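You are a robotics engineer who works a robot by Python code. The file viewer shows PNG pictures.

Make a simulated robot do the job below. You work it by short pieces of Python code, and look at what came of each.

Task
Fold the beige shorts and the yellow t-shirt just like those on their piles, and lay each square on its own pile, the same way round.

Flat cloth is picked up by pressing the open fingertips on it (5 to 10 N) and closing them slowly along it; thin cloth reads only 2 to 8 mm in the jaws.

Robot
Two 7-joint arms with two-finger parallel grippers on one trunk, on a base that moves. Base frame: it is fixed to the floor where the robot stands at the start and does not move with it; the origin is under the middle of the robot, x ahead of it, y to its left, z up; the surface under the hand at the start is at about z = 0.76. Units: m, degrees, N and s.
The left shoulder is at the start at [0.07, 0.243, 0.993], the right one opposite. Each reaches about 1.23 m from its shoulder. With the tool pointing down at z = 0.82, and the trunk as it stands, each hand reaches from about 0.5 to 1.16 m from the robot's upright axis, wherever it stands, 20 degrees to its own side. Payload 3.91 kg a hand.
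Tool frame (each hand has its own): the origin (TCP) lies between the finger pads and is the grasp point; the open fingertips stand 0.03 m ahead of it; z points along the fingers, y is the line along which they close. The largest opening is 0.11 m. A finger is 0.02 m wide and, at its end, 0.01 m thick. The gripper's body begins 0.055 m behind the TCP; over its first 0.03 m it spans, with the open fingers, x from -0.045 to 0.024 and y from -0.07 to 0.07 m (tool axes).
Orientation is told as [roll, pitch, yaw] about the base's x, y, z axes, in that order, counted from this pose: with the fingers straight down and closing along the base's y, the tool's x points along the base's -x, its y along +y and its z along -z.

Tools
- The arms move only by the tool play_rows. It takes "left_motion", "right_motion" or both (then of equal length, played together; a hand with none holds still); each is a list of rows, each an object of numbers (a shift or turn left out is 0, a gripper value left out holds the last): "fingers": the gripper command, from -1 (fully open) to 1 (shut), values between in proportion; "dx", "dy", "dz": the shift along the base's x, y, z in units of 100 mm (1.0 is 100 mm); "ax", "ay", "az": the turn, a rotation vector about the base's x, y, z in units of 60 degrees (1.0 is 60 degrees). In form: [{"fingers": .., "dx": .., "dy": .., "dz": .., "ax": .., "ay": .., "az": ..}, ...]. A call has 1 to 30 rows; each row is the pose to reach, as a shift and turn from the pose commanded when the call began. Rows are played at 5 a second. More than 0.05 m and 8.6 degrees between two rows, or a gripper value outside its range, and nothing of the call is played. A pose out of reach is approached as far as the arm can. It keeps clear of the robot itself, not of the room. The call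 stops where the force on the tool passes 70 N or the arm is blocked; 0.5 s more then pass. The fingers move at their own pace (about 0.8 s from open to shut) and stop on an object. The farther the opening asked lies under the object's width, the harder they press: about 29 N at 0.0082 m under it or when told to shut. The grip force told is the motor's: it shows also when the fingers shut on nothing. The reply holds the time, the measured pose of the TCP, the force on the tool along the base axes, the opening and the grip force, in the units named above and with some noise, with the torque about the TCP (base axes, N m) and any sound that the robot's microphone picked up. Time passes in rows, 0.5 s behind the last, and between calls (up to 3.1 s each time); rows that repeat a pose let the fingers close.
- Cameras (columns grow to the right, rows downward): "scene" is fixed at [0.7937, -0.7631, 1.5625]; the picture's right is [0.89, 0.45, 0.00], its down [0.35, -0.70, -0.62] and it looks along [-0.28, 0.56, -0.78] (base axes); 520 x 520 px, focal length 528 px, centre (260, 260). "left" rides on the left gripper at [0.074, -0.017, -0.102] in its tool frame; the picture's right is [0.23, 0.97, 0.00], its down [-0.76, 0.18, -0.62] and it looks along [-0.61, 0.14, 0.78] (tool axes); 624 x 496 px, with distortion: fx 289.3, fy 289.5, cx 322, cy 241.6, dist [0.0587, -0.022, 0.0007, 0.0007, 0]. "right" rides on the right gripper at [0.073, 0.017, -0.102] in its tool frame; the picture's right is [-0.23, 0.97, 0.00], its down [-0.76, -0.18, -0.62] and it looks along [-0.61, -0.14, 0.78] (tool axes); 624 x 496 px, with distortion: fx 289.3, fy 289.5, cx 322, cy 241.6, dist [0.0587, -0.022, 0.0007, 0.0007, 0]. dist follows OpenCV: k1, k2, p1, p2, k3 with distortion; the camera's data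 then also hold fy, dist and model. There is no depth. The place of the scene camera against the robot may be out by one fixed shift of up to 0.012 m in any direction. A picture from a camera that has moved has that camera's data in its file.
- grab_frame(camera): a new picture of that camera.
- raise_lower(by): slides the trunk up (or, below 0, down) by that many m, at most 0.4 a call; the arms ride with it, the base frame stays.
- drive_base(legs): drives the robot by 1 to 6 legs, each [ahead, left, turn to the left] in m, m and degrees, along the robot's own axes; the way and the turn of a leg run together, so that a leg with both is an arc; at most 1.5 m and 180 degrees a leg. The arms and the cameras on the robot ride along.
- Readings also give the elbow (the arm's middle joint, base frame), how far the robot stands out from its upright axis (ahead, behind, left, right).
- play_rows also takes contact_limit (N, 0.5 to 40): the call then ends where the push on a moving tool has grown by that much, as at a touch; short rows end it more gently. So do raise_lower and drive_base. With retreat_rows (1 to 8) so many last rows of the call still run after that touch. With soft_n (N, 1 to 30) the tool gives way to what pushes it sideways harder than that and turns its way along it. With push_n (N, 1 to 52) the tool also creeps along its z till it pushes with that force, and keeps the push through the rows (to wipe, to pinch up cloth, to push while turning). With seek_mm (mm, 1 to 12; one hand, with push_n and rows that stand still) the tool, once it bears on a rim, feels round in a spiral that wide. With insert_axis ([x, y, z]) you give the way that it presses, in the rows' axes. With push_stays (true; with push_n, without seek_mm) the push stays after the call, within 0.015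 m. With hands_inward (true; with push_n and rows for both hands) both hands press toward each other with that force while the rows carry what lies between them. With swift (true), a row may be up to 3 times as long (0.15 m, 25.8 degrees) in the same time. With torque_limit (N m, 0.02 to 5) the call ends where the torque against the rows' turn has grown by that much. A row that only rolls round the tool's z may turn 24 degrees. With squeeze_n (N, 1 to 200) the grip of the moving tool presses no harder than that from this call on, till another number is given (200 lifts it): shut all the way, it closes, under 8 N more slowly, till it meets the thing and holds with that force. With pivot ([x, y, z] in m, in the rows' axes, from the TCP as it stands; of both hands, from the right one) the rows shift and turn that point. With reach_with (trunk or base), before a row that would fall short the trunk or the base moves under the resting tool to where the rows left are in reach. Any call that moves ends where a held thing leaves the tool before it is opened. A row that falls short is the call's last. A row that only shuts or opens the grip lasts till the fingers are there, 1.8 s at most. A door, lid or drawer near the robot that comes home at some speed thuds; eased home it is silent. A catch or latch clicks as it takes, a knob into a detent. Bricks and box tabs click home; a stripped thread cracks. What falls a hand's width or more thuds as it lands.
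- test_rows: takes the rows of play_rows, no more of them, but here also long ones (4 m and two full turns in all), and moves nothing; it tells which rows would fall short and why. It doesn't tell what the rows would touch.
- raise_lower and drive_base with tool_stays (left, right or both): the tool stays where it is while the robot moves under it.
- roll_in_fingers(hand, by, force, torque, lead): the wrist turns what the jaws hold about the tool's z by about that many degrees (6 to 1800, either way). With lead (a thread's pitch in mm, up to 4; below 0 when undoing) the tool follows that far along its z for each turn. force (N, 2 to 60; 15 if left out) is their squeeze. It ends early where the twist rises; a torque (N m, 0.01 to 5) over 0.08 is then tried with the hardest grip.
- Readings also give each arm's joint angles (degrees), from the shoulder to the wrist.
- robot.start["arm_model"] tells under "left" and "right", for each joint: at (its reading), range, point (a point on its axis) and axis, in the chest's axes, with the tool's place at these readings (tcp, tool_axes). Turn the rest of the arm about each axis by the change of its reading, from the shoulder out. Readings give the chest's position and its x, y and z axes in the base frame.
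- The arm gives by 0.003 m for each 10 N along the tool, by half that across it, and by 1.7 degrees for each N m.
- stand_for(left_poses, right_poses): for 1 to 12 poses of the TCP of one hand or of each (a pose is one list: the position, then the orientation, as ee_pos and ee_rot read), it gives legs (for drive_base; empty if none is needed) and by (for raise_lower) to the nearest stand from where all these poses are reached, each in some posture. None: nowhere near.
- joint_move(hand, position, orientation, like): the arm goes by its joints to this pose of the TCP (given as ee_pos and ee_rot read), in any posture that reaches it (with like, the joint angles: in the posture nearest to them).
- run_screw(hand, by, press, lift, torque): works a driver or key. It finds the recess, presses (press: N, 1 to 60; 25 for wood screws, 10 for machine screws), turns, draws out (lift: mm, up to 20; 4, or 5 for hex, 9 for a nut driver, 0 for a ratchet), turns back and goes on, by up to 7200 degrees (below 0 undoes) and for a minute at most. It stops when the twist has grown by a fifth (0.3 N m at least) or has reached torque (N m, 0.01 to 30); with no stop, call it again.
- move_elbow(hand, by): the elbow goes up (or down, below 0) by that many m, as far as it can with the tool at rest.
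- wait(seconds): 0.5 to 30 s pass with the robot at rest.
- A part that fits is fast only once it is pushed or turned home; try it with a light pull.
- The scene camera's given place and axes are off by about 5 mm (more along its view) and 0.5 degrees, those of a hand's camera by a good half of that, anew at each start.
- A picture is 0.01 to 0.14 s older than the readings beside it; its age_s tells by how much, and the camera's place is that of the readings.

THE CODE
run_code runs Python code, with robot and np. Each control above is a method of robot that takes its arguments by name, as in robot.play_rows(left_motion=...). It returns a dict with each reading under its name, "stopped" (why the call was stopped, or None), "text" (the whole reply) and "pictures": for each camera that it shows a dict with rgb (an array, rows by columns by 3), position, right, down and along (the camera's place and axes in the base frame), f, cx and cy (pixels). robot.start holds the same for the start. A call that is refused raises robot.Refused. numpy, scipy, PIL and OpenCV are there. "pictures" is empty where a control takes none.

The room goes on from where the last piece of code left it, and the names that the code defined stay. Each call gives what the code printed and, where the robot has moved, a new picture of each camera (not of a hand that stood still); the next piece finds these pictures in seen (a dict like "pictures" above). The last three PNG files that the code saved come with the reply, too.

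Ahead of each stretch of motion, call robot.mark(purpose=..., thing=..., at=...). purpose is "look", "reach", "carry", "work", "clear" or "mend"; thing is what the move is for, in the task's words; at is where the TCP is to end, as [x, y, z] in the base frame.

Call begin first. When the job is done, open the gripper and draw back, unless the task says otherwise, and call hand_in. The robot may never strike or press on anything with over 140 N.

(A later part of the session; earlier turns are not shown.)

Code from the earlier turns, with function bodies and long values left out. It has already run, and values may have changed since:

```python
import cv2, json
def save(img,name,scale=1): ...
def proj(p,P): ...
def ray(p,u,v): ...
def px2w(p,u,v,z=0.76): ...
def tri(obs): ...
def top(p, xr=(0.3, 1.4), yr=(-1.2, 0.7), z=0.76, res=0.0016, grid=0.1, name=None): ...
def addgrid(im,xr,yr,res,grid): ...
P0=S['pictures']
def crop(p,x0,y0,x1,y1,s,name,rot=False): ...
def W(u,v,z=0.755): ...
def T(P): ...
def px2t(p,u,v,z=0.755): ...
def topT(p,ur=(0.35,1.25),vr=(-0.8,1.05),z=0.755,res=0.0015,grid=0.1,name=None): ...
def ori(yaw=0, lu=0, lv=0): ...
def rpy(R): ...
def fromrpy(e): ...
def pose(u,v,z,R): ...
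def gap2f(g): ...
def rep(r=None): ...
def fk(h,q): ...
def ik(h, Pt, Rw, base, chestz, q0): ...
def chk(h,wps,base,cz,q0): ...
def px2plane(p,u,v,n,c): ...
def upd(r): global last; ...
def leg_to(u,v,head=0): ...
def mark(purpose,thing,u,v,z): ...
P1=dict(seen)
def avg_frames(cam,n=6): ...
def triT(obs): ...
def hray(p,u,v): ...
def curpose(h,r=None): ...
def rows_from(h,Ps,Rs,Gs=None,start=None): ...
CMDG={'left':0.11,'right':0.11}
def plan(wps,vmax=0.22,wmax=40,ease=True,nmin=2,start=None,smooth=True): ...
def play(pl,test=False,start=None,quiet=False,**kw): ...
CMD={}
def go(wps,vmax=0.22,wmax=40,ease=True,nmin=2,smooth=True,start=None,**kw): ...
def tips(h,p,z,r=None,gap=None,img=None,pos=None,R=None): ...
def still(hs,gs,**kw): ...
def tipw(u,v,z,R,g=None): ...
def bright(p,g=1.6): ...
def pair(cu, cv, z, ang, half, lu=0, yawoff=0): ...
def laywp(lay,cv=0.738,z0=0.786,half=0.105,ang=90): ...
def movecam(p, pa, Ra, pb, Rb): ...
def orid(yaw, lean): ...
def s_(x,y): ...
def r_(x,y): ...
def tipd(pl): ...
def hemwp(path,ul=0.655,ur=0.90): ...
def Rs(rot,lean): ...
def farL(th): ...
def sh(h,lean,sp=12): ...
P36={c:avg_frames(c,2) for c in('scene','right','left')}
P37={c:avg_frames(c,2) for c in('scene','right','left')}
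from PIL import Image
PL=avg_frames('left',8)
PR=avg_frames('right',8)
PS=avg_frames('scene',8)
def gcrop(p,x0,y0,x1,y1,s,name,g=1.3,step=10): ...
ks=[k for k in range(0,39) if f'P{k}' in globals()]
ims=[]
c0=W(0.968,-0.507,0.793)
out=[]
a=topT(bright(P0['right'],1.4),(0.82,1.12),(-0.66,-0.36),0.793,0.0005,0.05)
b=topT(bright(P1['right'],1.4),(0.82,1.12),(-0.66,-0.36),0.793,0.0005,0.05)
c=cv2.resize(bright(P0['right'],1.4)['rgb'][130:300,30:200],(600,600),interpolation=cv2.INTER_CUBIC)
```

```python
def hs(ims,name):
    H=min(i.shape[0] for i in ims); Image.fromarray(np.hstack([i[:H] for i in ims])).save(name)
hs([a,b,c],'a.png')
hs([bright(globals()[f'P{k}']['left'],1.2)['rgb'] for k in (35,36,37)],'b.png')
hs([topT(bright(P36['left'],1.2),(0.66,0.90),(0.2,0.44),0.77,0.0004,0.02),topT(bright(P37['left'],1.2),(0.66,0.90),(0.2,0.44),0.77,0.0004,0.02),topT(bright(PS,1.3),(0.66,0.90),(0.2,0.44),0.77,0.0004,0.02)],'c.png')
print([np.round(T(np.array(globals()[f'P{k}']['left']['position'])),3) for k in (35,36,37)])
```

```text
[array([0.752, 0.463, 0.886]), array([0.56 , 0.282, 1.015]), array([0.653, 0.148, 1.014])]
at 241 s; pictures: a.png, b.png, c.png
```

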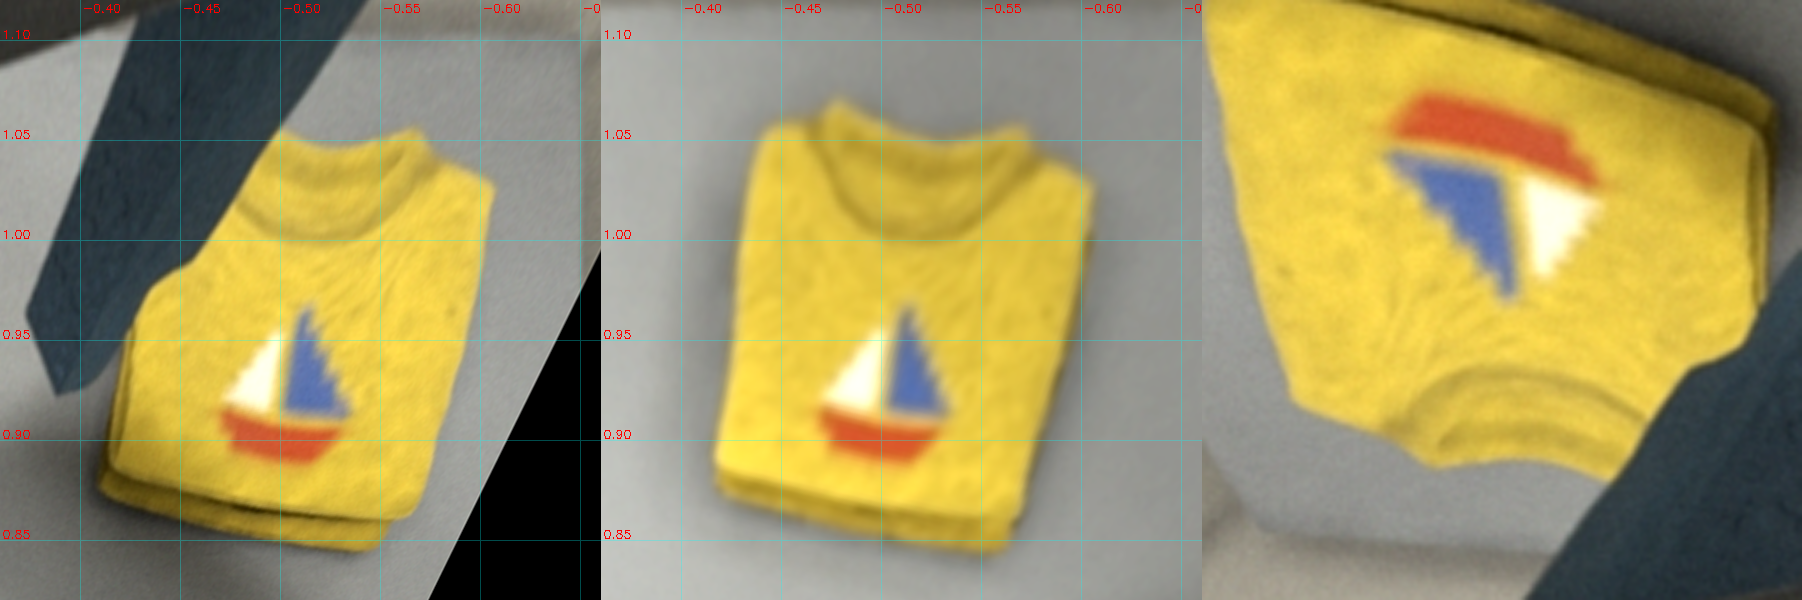

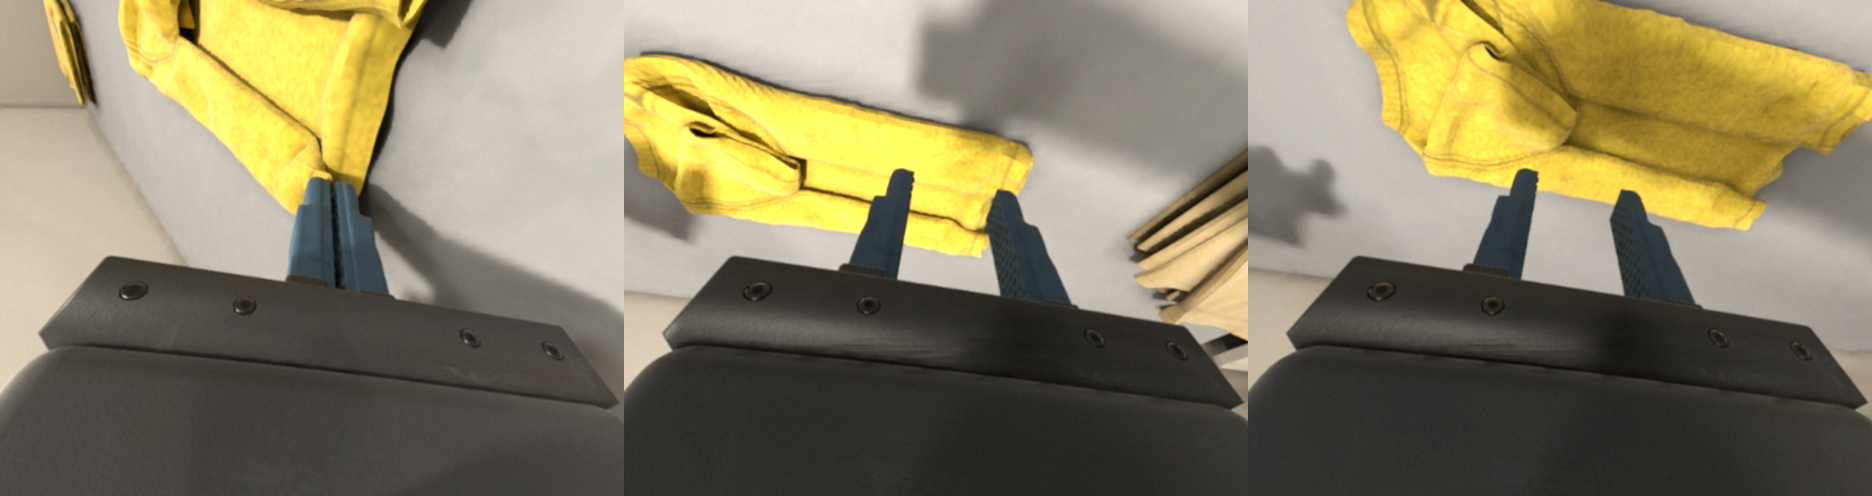

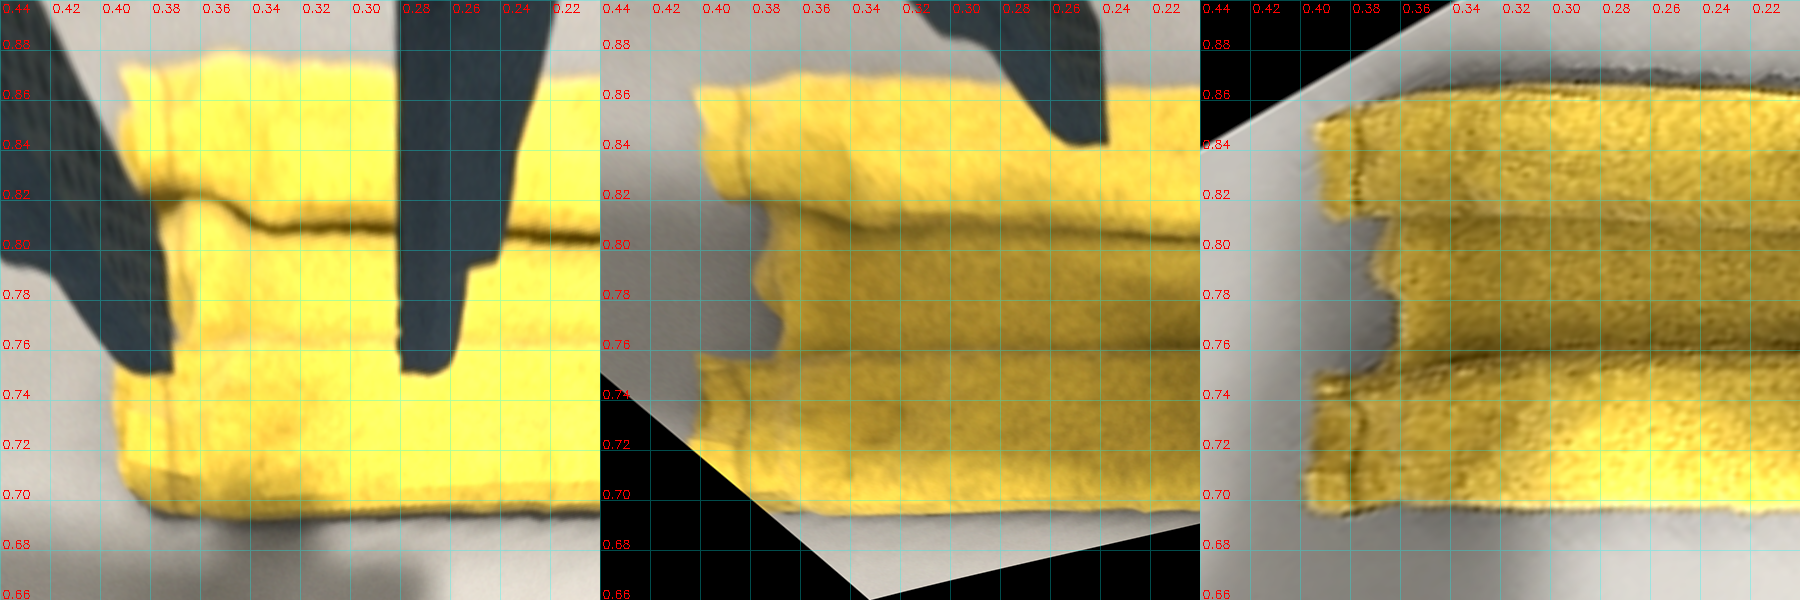

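```python
for xy in [(467,140),(467,147),(490,165),(519,186),(480,127),(505,145)]:
    print(xy,[np.round(px2t(PS,*xy,z)[:2],3).tolist() for z in (0.765,0.79,0.82)])
print('hem pts'); 
print(triT([(PS,446,200),(PL,597,88)]), triT([(PS,512,242),(PR,62,97)]))
def two(v,z,lean,g=None,ul=0.716,ur=0.842,sp=12,dvr=0.0):
    return tipw(ul,v,z,sh('left',lean,sp),g),tipw(ur,v+dvr,z,sh('right',lean,sp),g)
def both(L):
    return {'left':[a for a,b in L],'right':[b for a,b in L]}
wp=both([two(0.04,0.865,26),two(0.2,0.90,0),two(0.36,0.865,-30),two(0.412,0.815,-44,0.04)])
pl=plan(wp,0.22,40); play(pl,test=True)
```

```text
(467, 140) [[0.61, 0.605], [0.623, 0.573], [0.638, 0.534]]
(467, 147) [[0.625, 0.583], [0.637, 0.551], [0.651, 0.513]]
(490, 165) [[0.696, 0.567], [0.705, 0.536], [0.717, 0.498]]
(519, 186) [[0.776, 0.554], [0.783, 0.523], [0.792, 0.485]]
(480, 127) [[0.603, 0.671], [0.616, 0.636], [0.632, 0.594]]
(505, 145) [[0.681, 0.655], [0.691, 0.621], [0.704, 0.58]]
hem pts
(array([0.7009, 0.3786, 0.7869]), [[-0.1, -0.4], [-1.0, 0.4]]) (array([0.8515, 0.3816, 0.7803]), [[-1.3, -0.6], [-2.1, -2.1]])
14 rows: every row is in reach
at 241 s; pictures: scene
```

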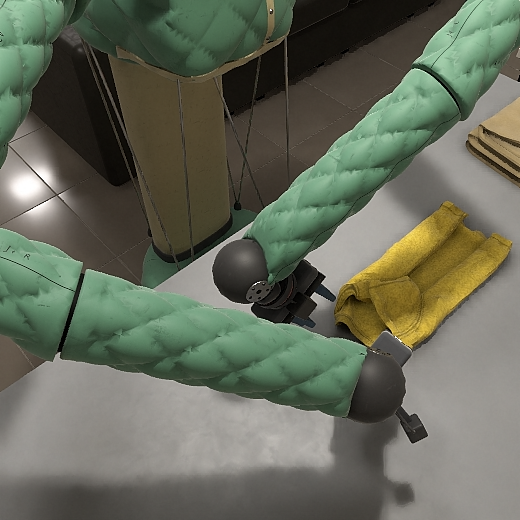

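```python
mark('reach','hem corners of the yellow t-shirt',0.78,0.41,0.83)
r=go(wp,vmax=0.22,wmax=40)
P39={c:avg_frames(c,6) for c in ('left','right','scene')}
hs([bright(P39['left'],1.2)['rgb'],bright(P39['right'],1.4)['rgb']],'a.png')
```

```text
14 rows: every row is in reach
t 244.8 stopped None
left T [0.7093 0.4322 0.8365] rpyT [-44.6  -8.6   8.5] F [1.2 1.1 0.2] gap 0.0409 grip 0.0 q [84.0, 65.5, -121.4, 122.5, -94.8, 17.3, -127.2] elb [0.44 0.93 1.23]
right T [0.8495 0.4324 0.8352] rpyT [ 44.7  -8.6 171.8] F [0.4 0.  0. ] gap 0.0403 grip 0.1 q [86.2, -18.2, -126.4, 55.3, 105.6, -104.2, -105.4] elb [0.69 0.16 1.22]
base T [0.118 0.21 ] head -0.6 chest z 1.2766 out [0.85, 0.27, 0.82, 0.32]
at 245 s; pictures: scene, right, left, a.png
```

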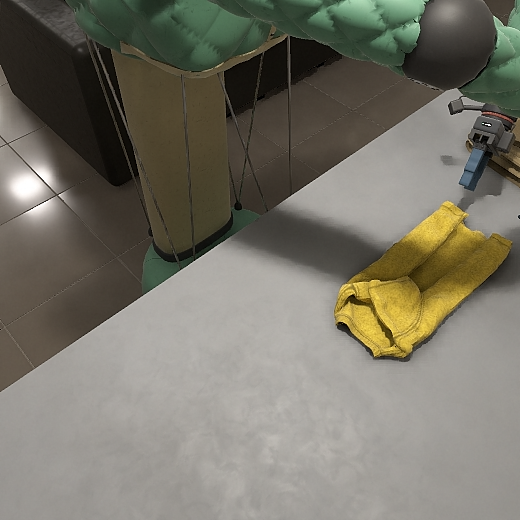

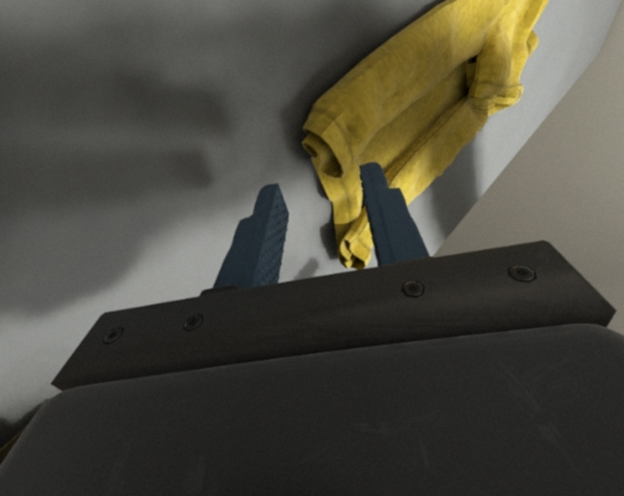

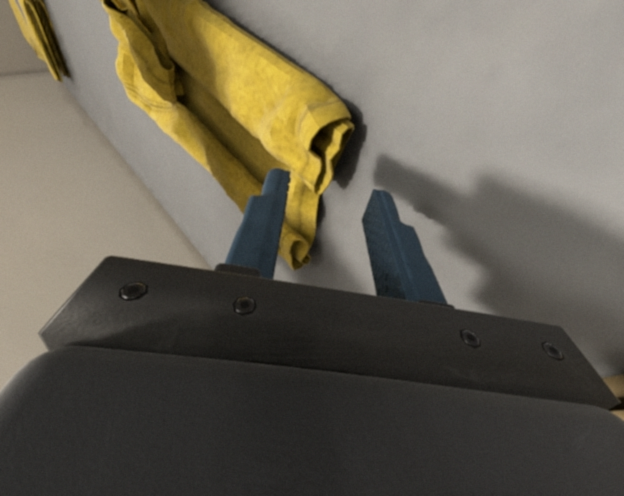

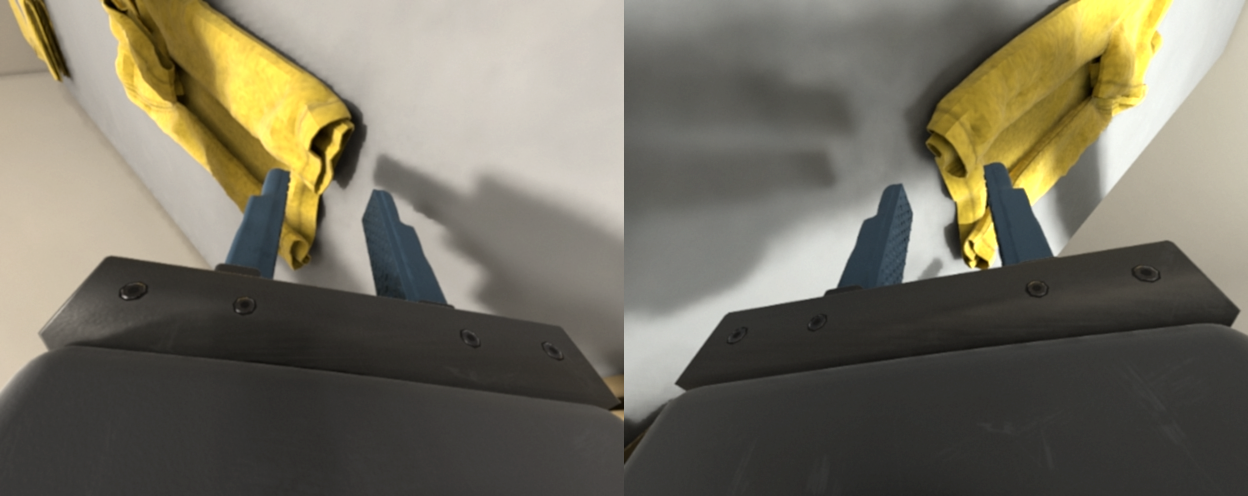

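```python
gcrop(P39['left'],260,85,390,280,6,'a.png',1.2); gcrop(P39['right'],270,85,400,280,6,'b.png',1.4); gcrop(P39['scene'],325,185,520,375,5,'c.png',1.3)
print([np.round(T(np.array(P39[c]['position'])),3) for c in ('left','right')])
```

```text
[array([0.616, 0.479, 0.91 ]), array([0.942, 0.48 , 0.908])]
at 245 s; pictures: a.png, b.png, c.png
```

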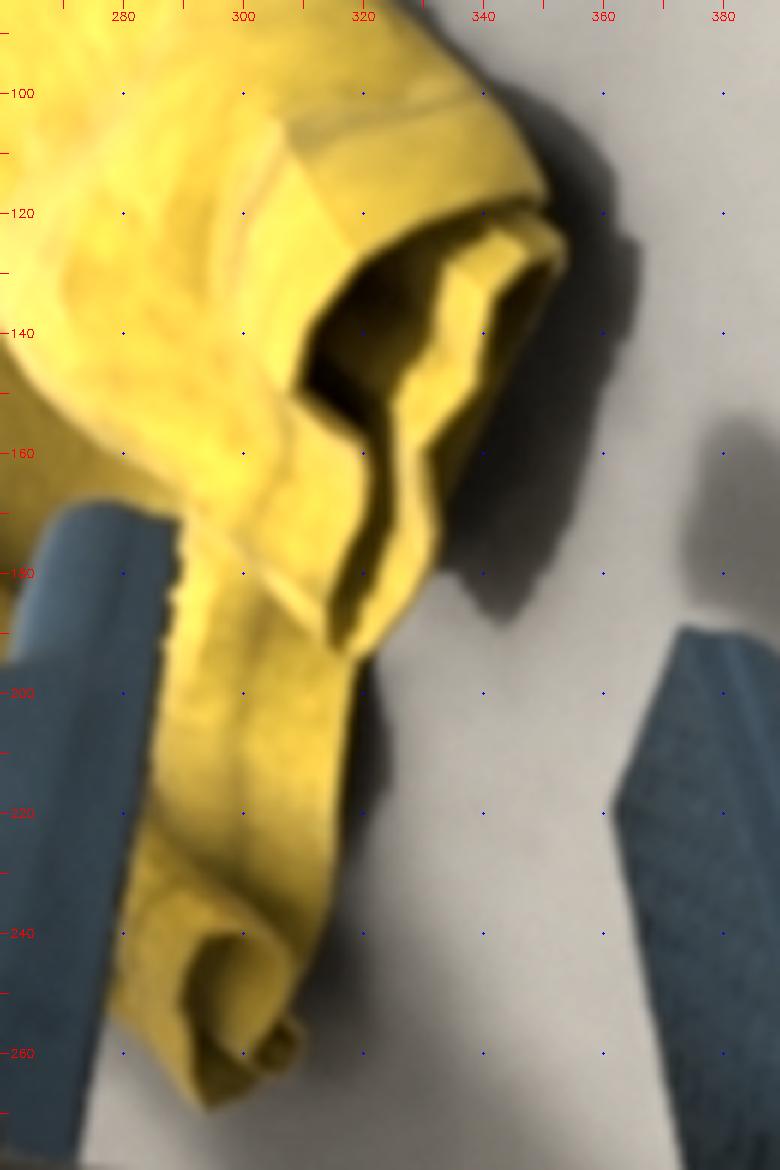

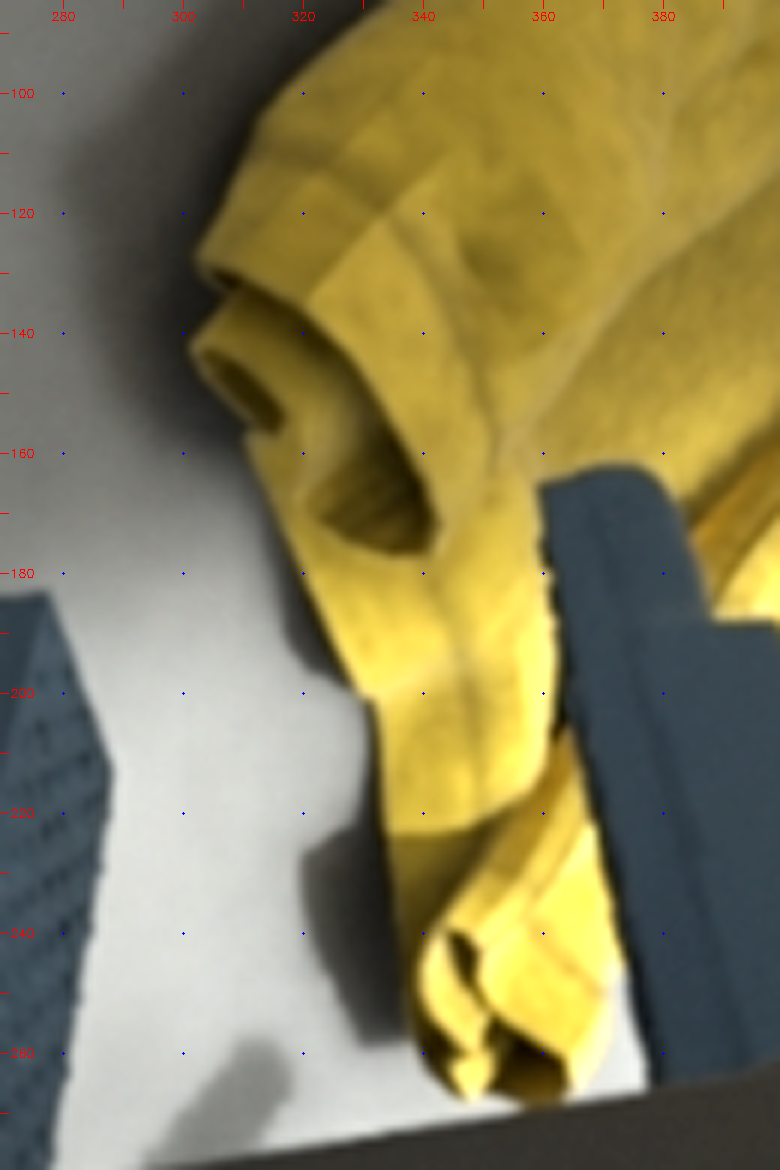

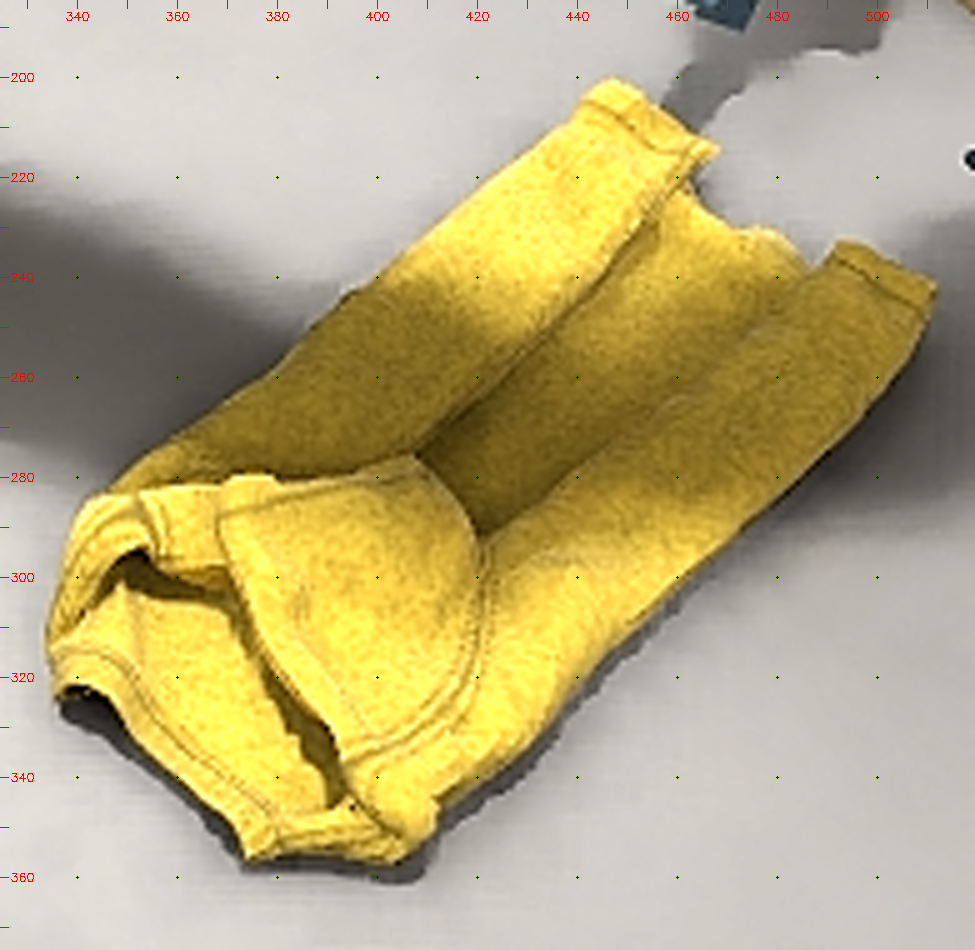

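```python
L,R_,S=P39['left'],P39['right'],P39['scene']
print('near seam end',triT([(L,316,194),(R_,345,238)]), triT([(L,316,194),(S,468,215)]))
print('near top',triT([(L,309,150),(R_,365,261)]))
print('near top outer',triT([(L,319,127),(R_,363,268)]))
print('near inner layer apex',triT([(L,353,127),(R_,348,268)]))
print('far top outer',triT([(L,294,269),(R_,320,135)]), triT([(R_,320,135),(S,512,242)]))
print('far seam',triT([(L,295,240),(R_,338,177)]))
print('far inner apex',triT([(L,307,263),(R_,301,142)]))
print('far inner 2',triT([(L,308,246),(R_,321,168)]))
for nm,p,pts in (('L',L,[(350,117),(353,127),(345,145),(333,172),(319,200),(316,225),(313,240)]),('R',R_,[(302,127),(301,142),(310,157),(320,180),(331,201),(333,222),(337,245)])):
    for xy in pts: print(nm,xy,[np.round(px2t(p,*xy,z)[:2],3).tolist() for z in (0.762,0.77,0.78)])
```

```text
near seam end (array([0.7547, 0.3807, 0.7826]), [[-1.9, -0.5], [-1.6, 0.4]]) (array([0.7551, 0.3812, 0.7809]), [[0.0, -0.5], [0.2, -0.0]])
near top (array([0.7195, 0.3732, 0.7925]), [[-3.1, -0.7], [-2.1, 0.4]])
near top outer (array([0.7047, 0.3736, 0.7885]), [[-3.0, -0.8], [-1.9, 0.4]])
near inner layer apex (array([0.7018, 0.3832, 0.7735]), [[-7.2, -2.2], [-4.3, 1.4]])
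far top outer (array([0.8526, 0.3813, 0.7845]), [[-1.3, -0.3], [-2.1, 0.6]]) (array([0.8534, 0.3794, 0.784 ]), [[-0.8, -2.5], [-0.3, -0.7]])
far seam (array([0.8157, 0.3736, 0.7837]), [[-1.0, -0.2], [-1.2, 0.3]])
far inner apex (array([0.8475, 0.3859, 0.7716]), [[-0.5, -0.2], [-0.8, 0.3]])
far inner 2 (array([0.8238, 0.3802, 0.7737]), [[-2.5, -0.7], [-3.4, 1.1]])
L (350, 117) [[0.703, 0.376], [0.698, 0.382], [0.692, 0.389]]
L (353, 127) [[0.707, 0.381], [0.702, 0.386], [0.696, 0.393]]
L (345, 145) [[0.721, 0.379], [0.715, 0.385], [0.708, 0.392]]
L (333, 172) [[0.746, 0.377], [0.739, 0.382], [0.73, 0.389]]
L (319, 200) [[0.779, 0.372], [0.77, 0.378], [0.759, 0.385]]
L (316, 225) [[0.806, 0.376], [0.796, 0.382], [0.783, 0.389]]
L (313, 240) [[0.826, 0.378], [0.815, 0.384], [0.8, 0.391]]
R (302, 127) [[0.849, 0.374], [0.854, 0.38], [0.86, 0.387]]
R (301, 142) [[0.841, 0.379], [0.846, 0.384], [0.853, 0.391]]
R (310, 157) [[0.826, 0.375], [0.833, 0.381], [0.841, 0.388]]
R (320, 180) [[0.804, 0.372], [0.811, 0.378], [0.821, 0.385]]
R (331, 201) [[0.777, 0.367], [0.786, 0.373], [0.798, 0.381]]
R (333, 222) [[0.755, 0.371], [0.765, 0.377], [0.778, 0.385]]
R (337, 245) [[0.724, 0.374], [0.736, 0.38], [0.751, 0.387]]
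at 245 s; pictures: none, as the robot has not moved
```

```python
def lowf(h,u,vl,lean,g,sp=6,clr=0.0012,zt=0.760):
    # waypoint given the lower finger's inner edge (v) and its clearance over the table
    th=np.radians(abs(lean)); s=np.sign(lean)
    zi=zt+clr+0.01*np.sin(th)+0.01*np.sin(np.radians(sp))*np.cos(th)
    return tipw(u,vl+s*np.cos(th)*g/2,zi+np.sin(th)*g/2,sh(h,lean,sp),g)
uL,uR=0.714,0.839
seq=[(0.402,0.045,0.008),(0.381,0.045,0.0012),(0.373,0.028,0.0012),(0.366,0.014,0.0012)]
wp={'left':[lowf('left',uL,v,-35,g,clr=c) for v,g,c in seq],'right':[lowf('right',uR,v+0.002,-35,g,clr=c) for v,g,c in seq]}
mark('reach','hem corners of the yellow t-shirt',0.777,0.377,0.795)
r=go(wp,vmax=0.035,wmax=20,ease=False)
P40={c:avg_frames(c,4) for c in ('left','right')}
hs([cv2.resize(bright(P40['left'],1.3)['rgb'][60:280,230:430],None,fx=4,fy=4,interpolation=cv2.INTER_CUBIC),cv2.resize(bright(P40['right'],1.5)['rgb'][60:280,220:420],None,fx=4,fy=4,interpolation=cv2.INTER_CUBIC)],'a.png')
```

```text
11 rows: every row is in reach
t 247.5 stopped None
left T [0.7094 0.3772 0.7991] rpyT [-34.8  -4.7   3.6] F [-1.7  3.5  5.9] gap 0.0276 grip 0.1 q [83.3, 55.6, -121.7, 120.2, -105.8, 26.3, -112.2] elb [0.52 0.88 1.22]
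right T [0.8415 0.3801 0.7984] rpyT [ 34.9  -4.9 176.5] F [-1.4  1.7  9.8] gap 0.0259 grip 0.0 q [86.3, -8.8, -123.4, 69.2, 96.8, -92.9, -101.0] elb [0.72 0.08 1.22]
base T [0.118 0.21 ] head -0.5 chest z 1.2752 out [0.83, 0.27, 0.77, 0.32]
at 248 s; pictures: scene, right, left, a.png
```

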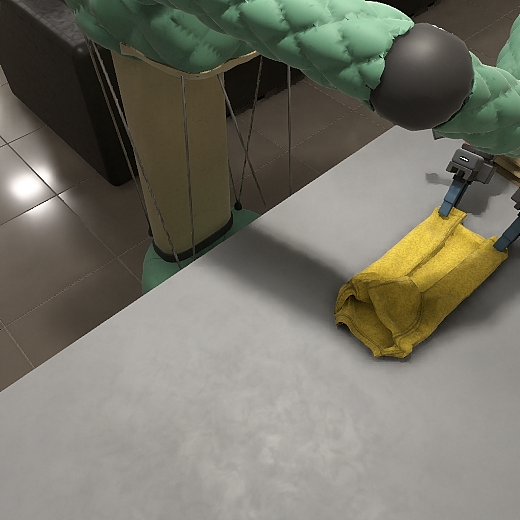

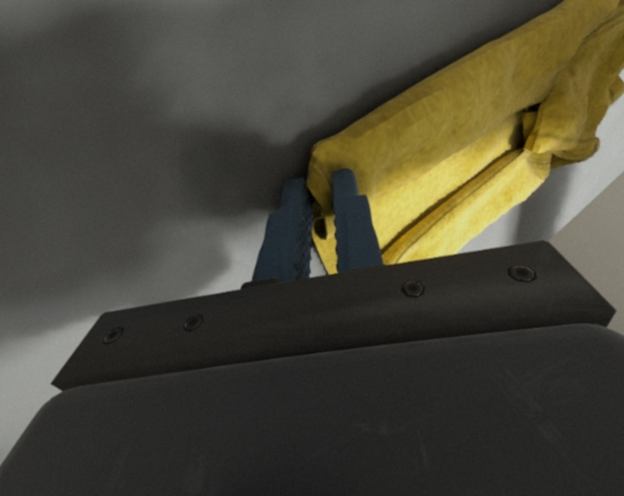

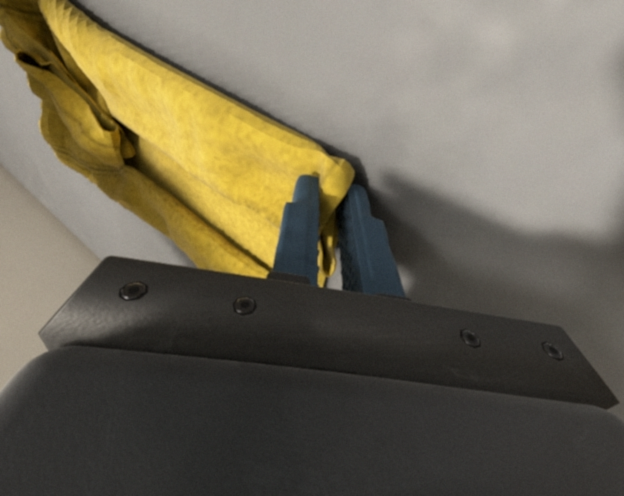

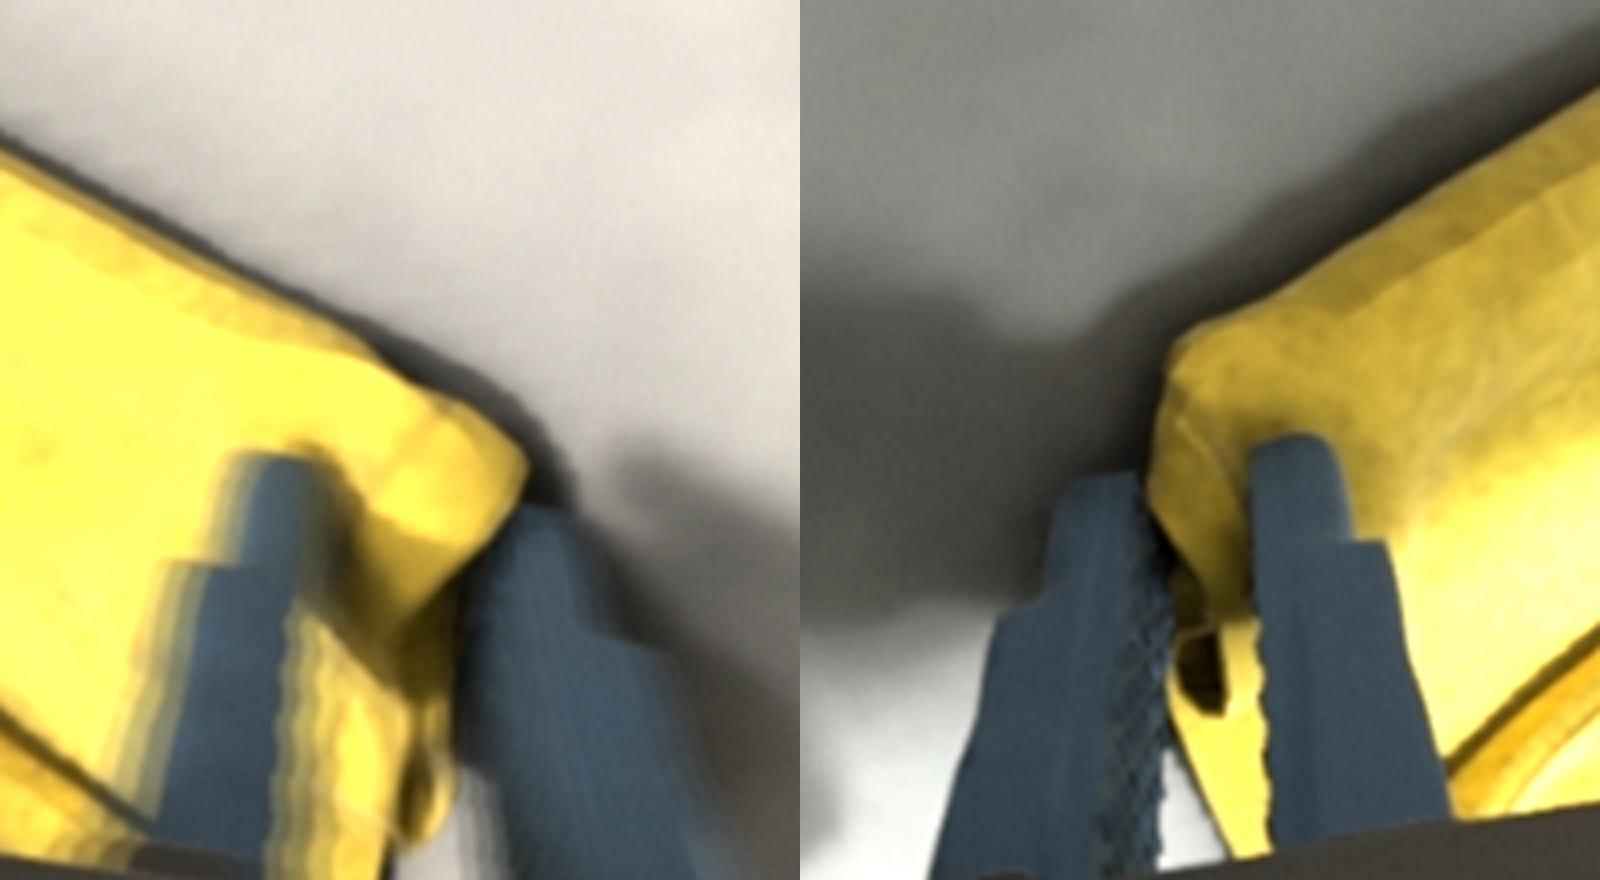

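```python
g=robot.grab_frame(camera='left'); print({k:g[k] for k in g if 'gap' in k or 'force' in k or k=='time'}); print(g['text'][:600])
P41={c:avg_frames(c,4) for c in ('left','right')}
hs([cv2.resize(bright(P41['left'],1.1)['rgb'][110:290,250:420],None,fx=5,fy=5,interpolation=cv2.INTER_CUBIC),cv2.resize(bright(P41['right'],1.6)['rgb'][110:290,240:410],None,fx=5,fy=5,interpolation=cv2.INTER_CUBIC)],'a.png')
print(CMDG, {h:(np.round(CMD[h][0],4)) for h in CMD})
```

```text
{}
taken
{'left': np.float64(0.014), 'right': np.float64(0.014)} {'left': array([0.7109, 0.3774, 0.7962]), 'right': array([0.8421, 0.3794, 0.7962])}
at 248 s; pictures: a.png
```

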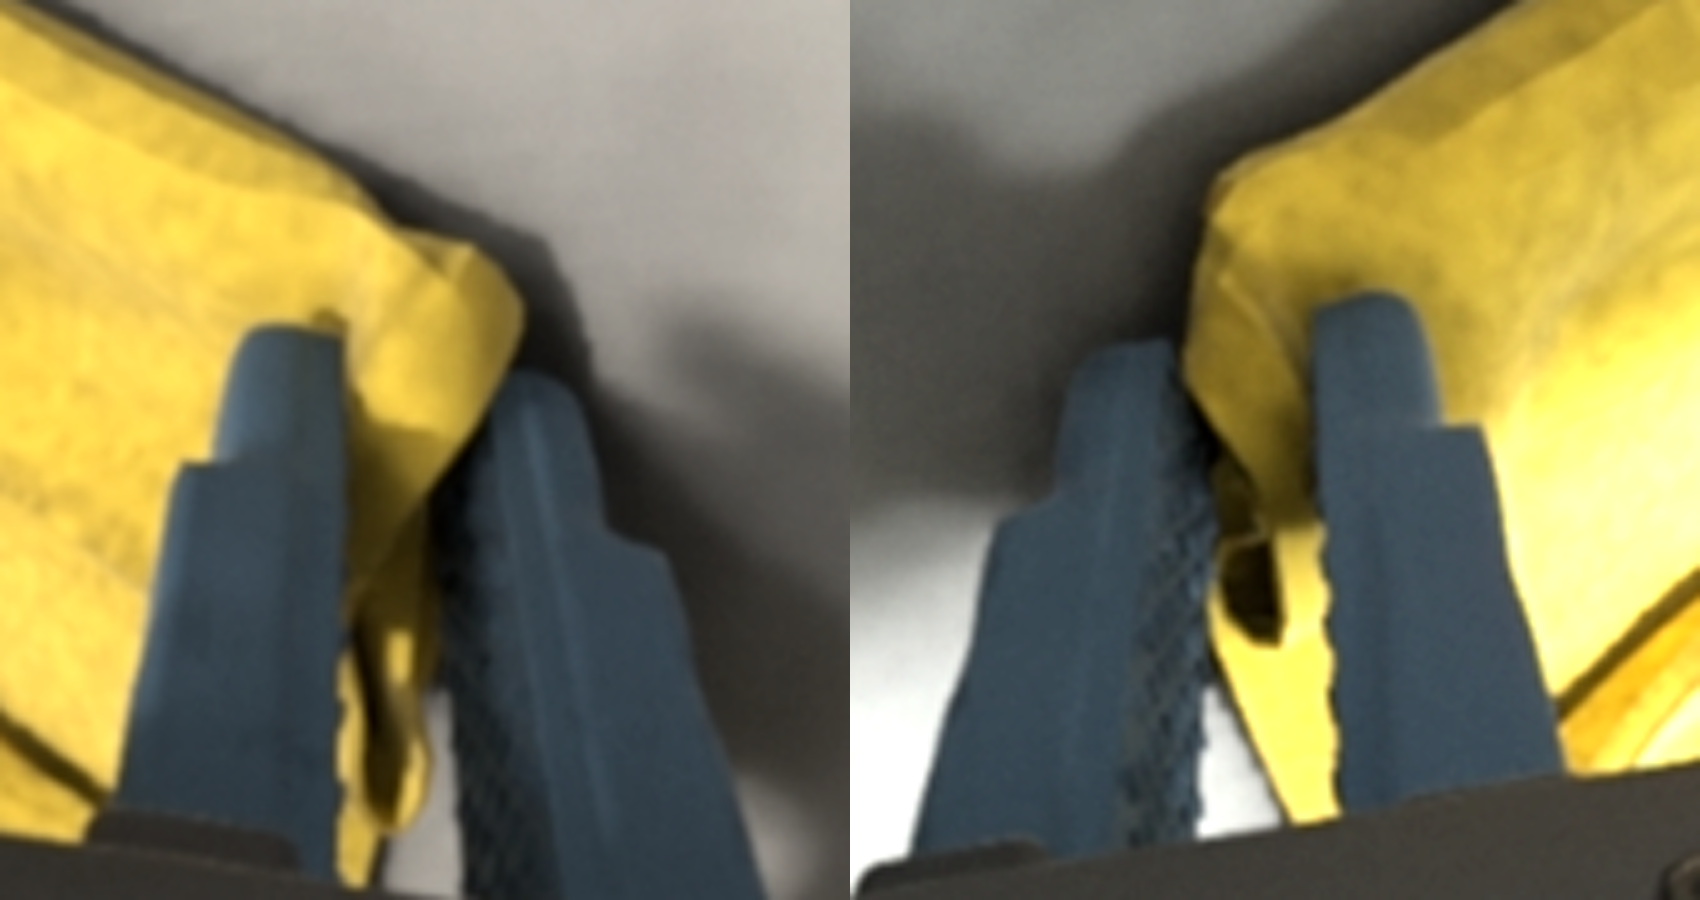

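```python
rows=[dict(dz=-0.015,fingers=1.0),dict(dz=-0.028,fingers=1.0)]+[dict(dz=-0.028,fingers=1.0)]*4
r=upd(robot.play_rows(left_motion=rows,right_motion=rows)); CMDG['left']=CMDG['right']=0.0; rep()
for h in CMD: CMD[h]=(CMD[h][0]+np.array([0,0,-0.0028]),CMD[h][1])
P42={c:avg_frames(c,4) for c in ('left','right')}
hs([cv2.resize(bright(P42['left'],1.1)['rgb'][110:290,250:420],None,fx=5,fy=5,interpolation=cv2.INTER_CUBIC),cv2.resize(bright(P42['right'],1.6)['rgb'][110:290,240:410],None,fx=5,fy=5,interpolation=cv2.INTER_CUBIC)],'a.png')
```

```text
t 249.8 stopped None
left T [0.7102 0.3763 0.7949] rpyT [-35.2  -5.1   3.6] F [0.9 0.7 3. ] gap 0.0042 grip 12.5 q [82.7, 55.7, -121.5, 120.1, -106.8, 25.7, -111.9] elb [0.52 0.88 1.22]
right T [0.8414 0.3794 0.794 ] rpyT [ 35.1  -5.1 176.5] F [ 0.5 -0.4  1.8] gap 0.0046 grip 13.0 q [86.0, -8.9, -123.5, 69.0, 96.6, -92.9, -101.0] elb [0.72 0.08 1.22]
base T [0.118 0.21 ] head -0.6 chest z 1.275 out [0.83, 0.27, 0.77, 0.32]
at 250 s; pictures: scene, right, left, a.png
```

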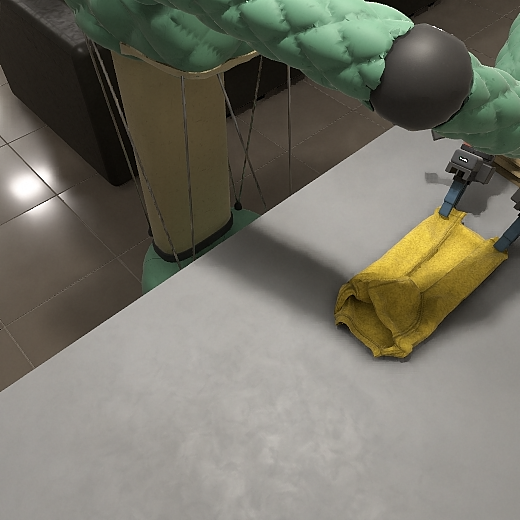

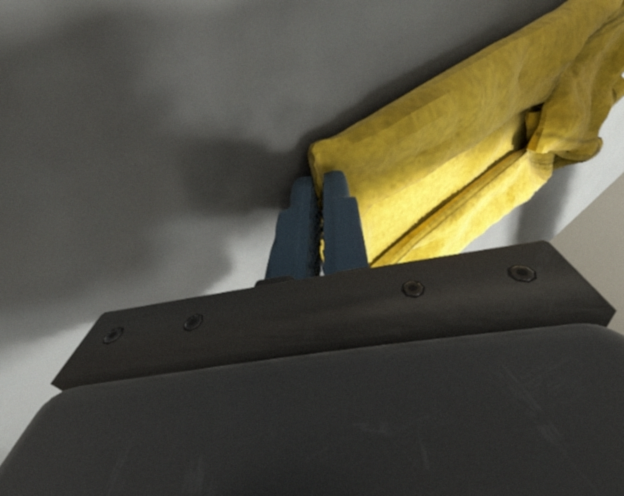

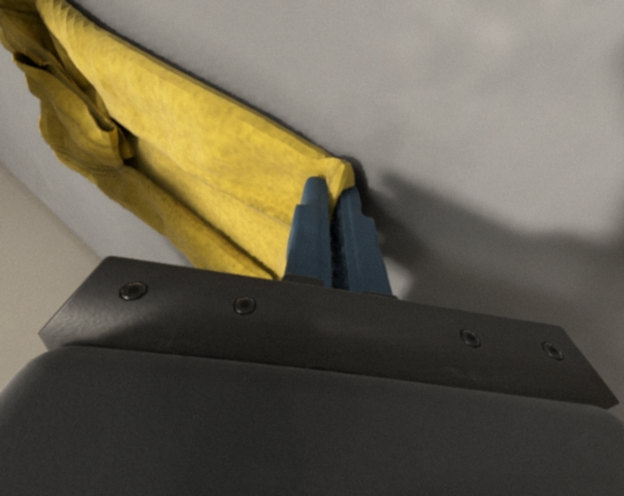

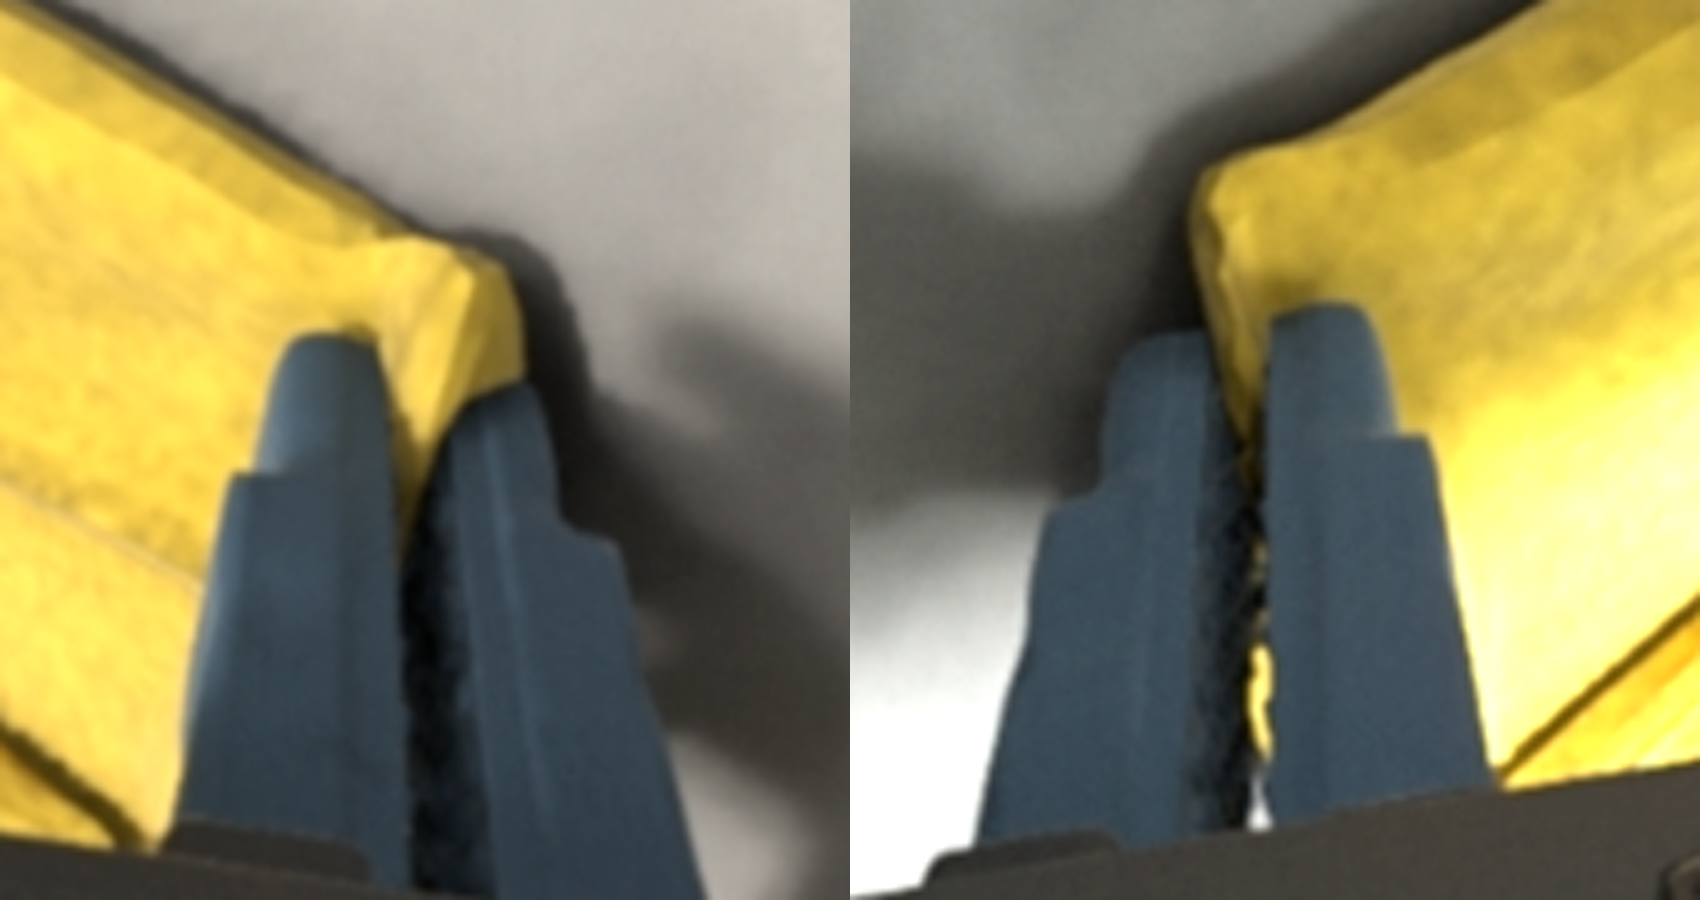

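```python
def two2(v,z,lean,ul,ur,g=None,sp=6,dvr=0.002): return two(v,z,lean,g,ul,ur,sp,dvr)
arc=[two2(0.348,0.815,-32,0.713,0.839),two2(0.305,0.873,-20,0.713,0.841),two2(0.24,0.905,-3,0.714,0.842),two2(0.175,0.907,12,0.715,0.843),two2(0.115,0.88,28,0.716,0.844)]
end=[two2(0.075,0.845,40,0.716,0.844),two2(0.052,0.812,48,0.716,0.844)]
play(plan(both(arc+end),0.12,35,start=CMD),test=True,start=CMD)
mark('work','fold the yellow t-shirt in half',0.78,0.10,0.90)
r=go(both(arc),vmax=0.12,wmax=35,start=dict(CMD))
P43={c:avg_frames(c,4) for c in ('left','right','scene')}
hs([bright(P43['left'],1.2)['rgb'],bright(P43['right'],1.4)['rgb']],'a.png'); gcrop(P43['scene'],310,185,520,385,5,'c.png',1.2)
```

```text
21 rows: every row is in reach
17 rows: every row is in reach
t 254.5 stopped None
left T [0.713  0.1013 0.9061] rpyT [28.  -5.1 -2.6] F [-0.8 -0.5 -0.6] gap 0.0038 grip 12.0 q [97.6, 2.8, -120.3, 105.8, -91.4, 87.6, -79.6] elb [0.73 0.44 1.34]
right T [0.8458 0.1031 0.907 ] rpyT [ -28.3   -5.3 -177.3] F [ 0.  -0.1 -0.1] gap 0.0038 grip 11.5 q [82.4, 44.4, -102.0, 104.5, 102.1, -54.1, -129.6] elb [ 0.59 -0.39  1.22]
base T [0.118 0.21 ] head -0.6 chest z 1.2823 out [0.84, 0.27, 0.32, 0.69]
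at 255 s; pictures: scene, right, left, a.png, c.png
```

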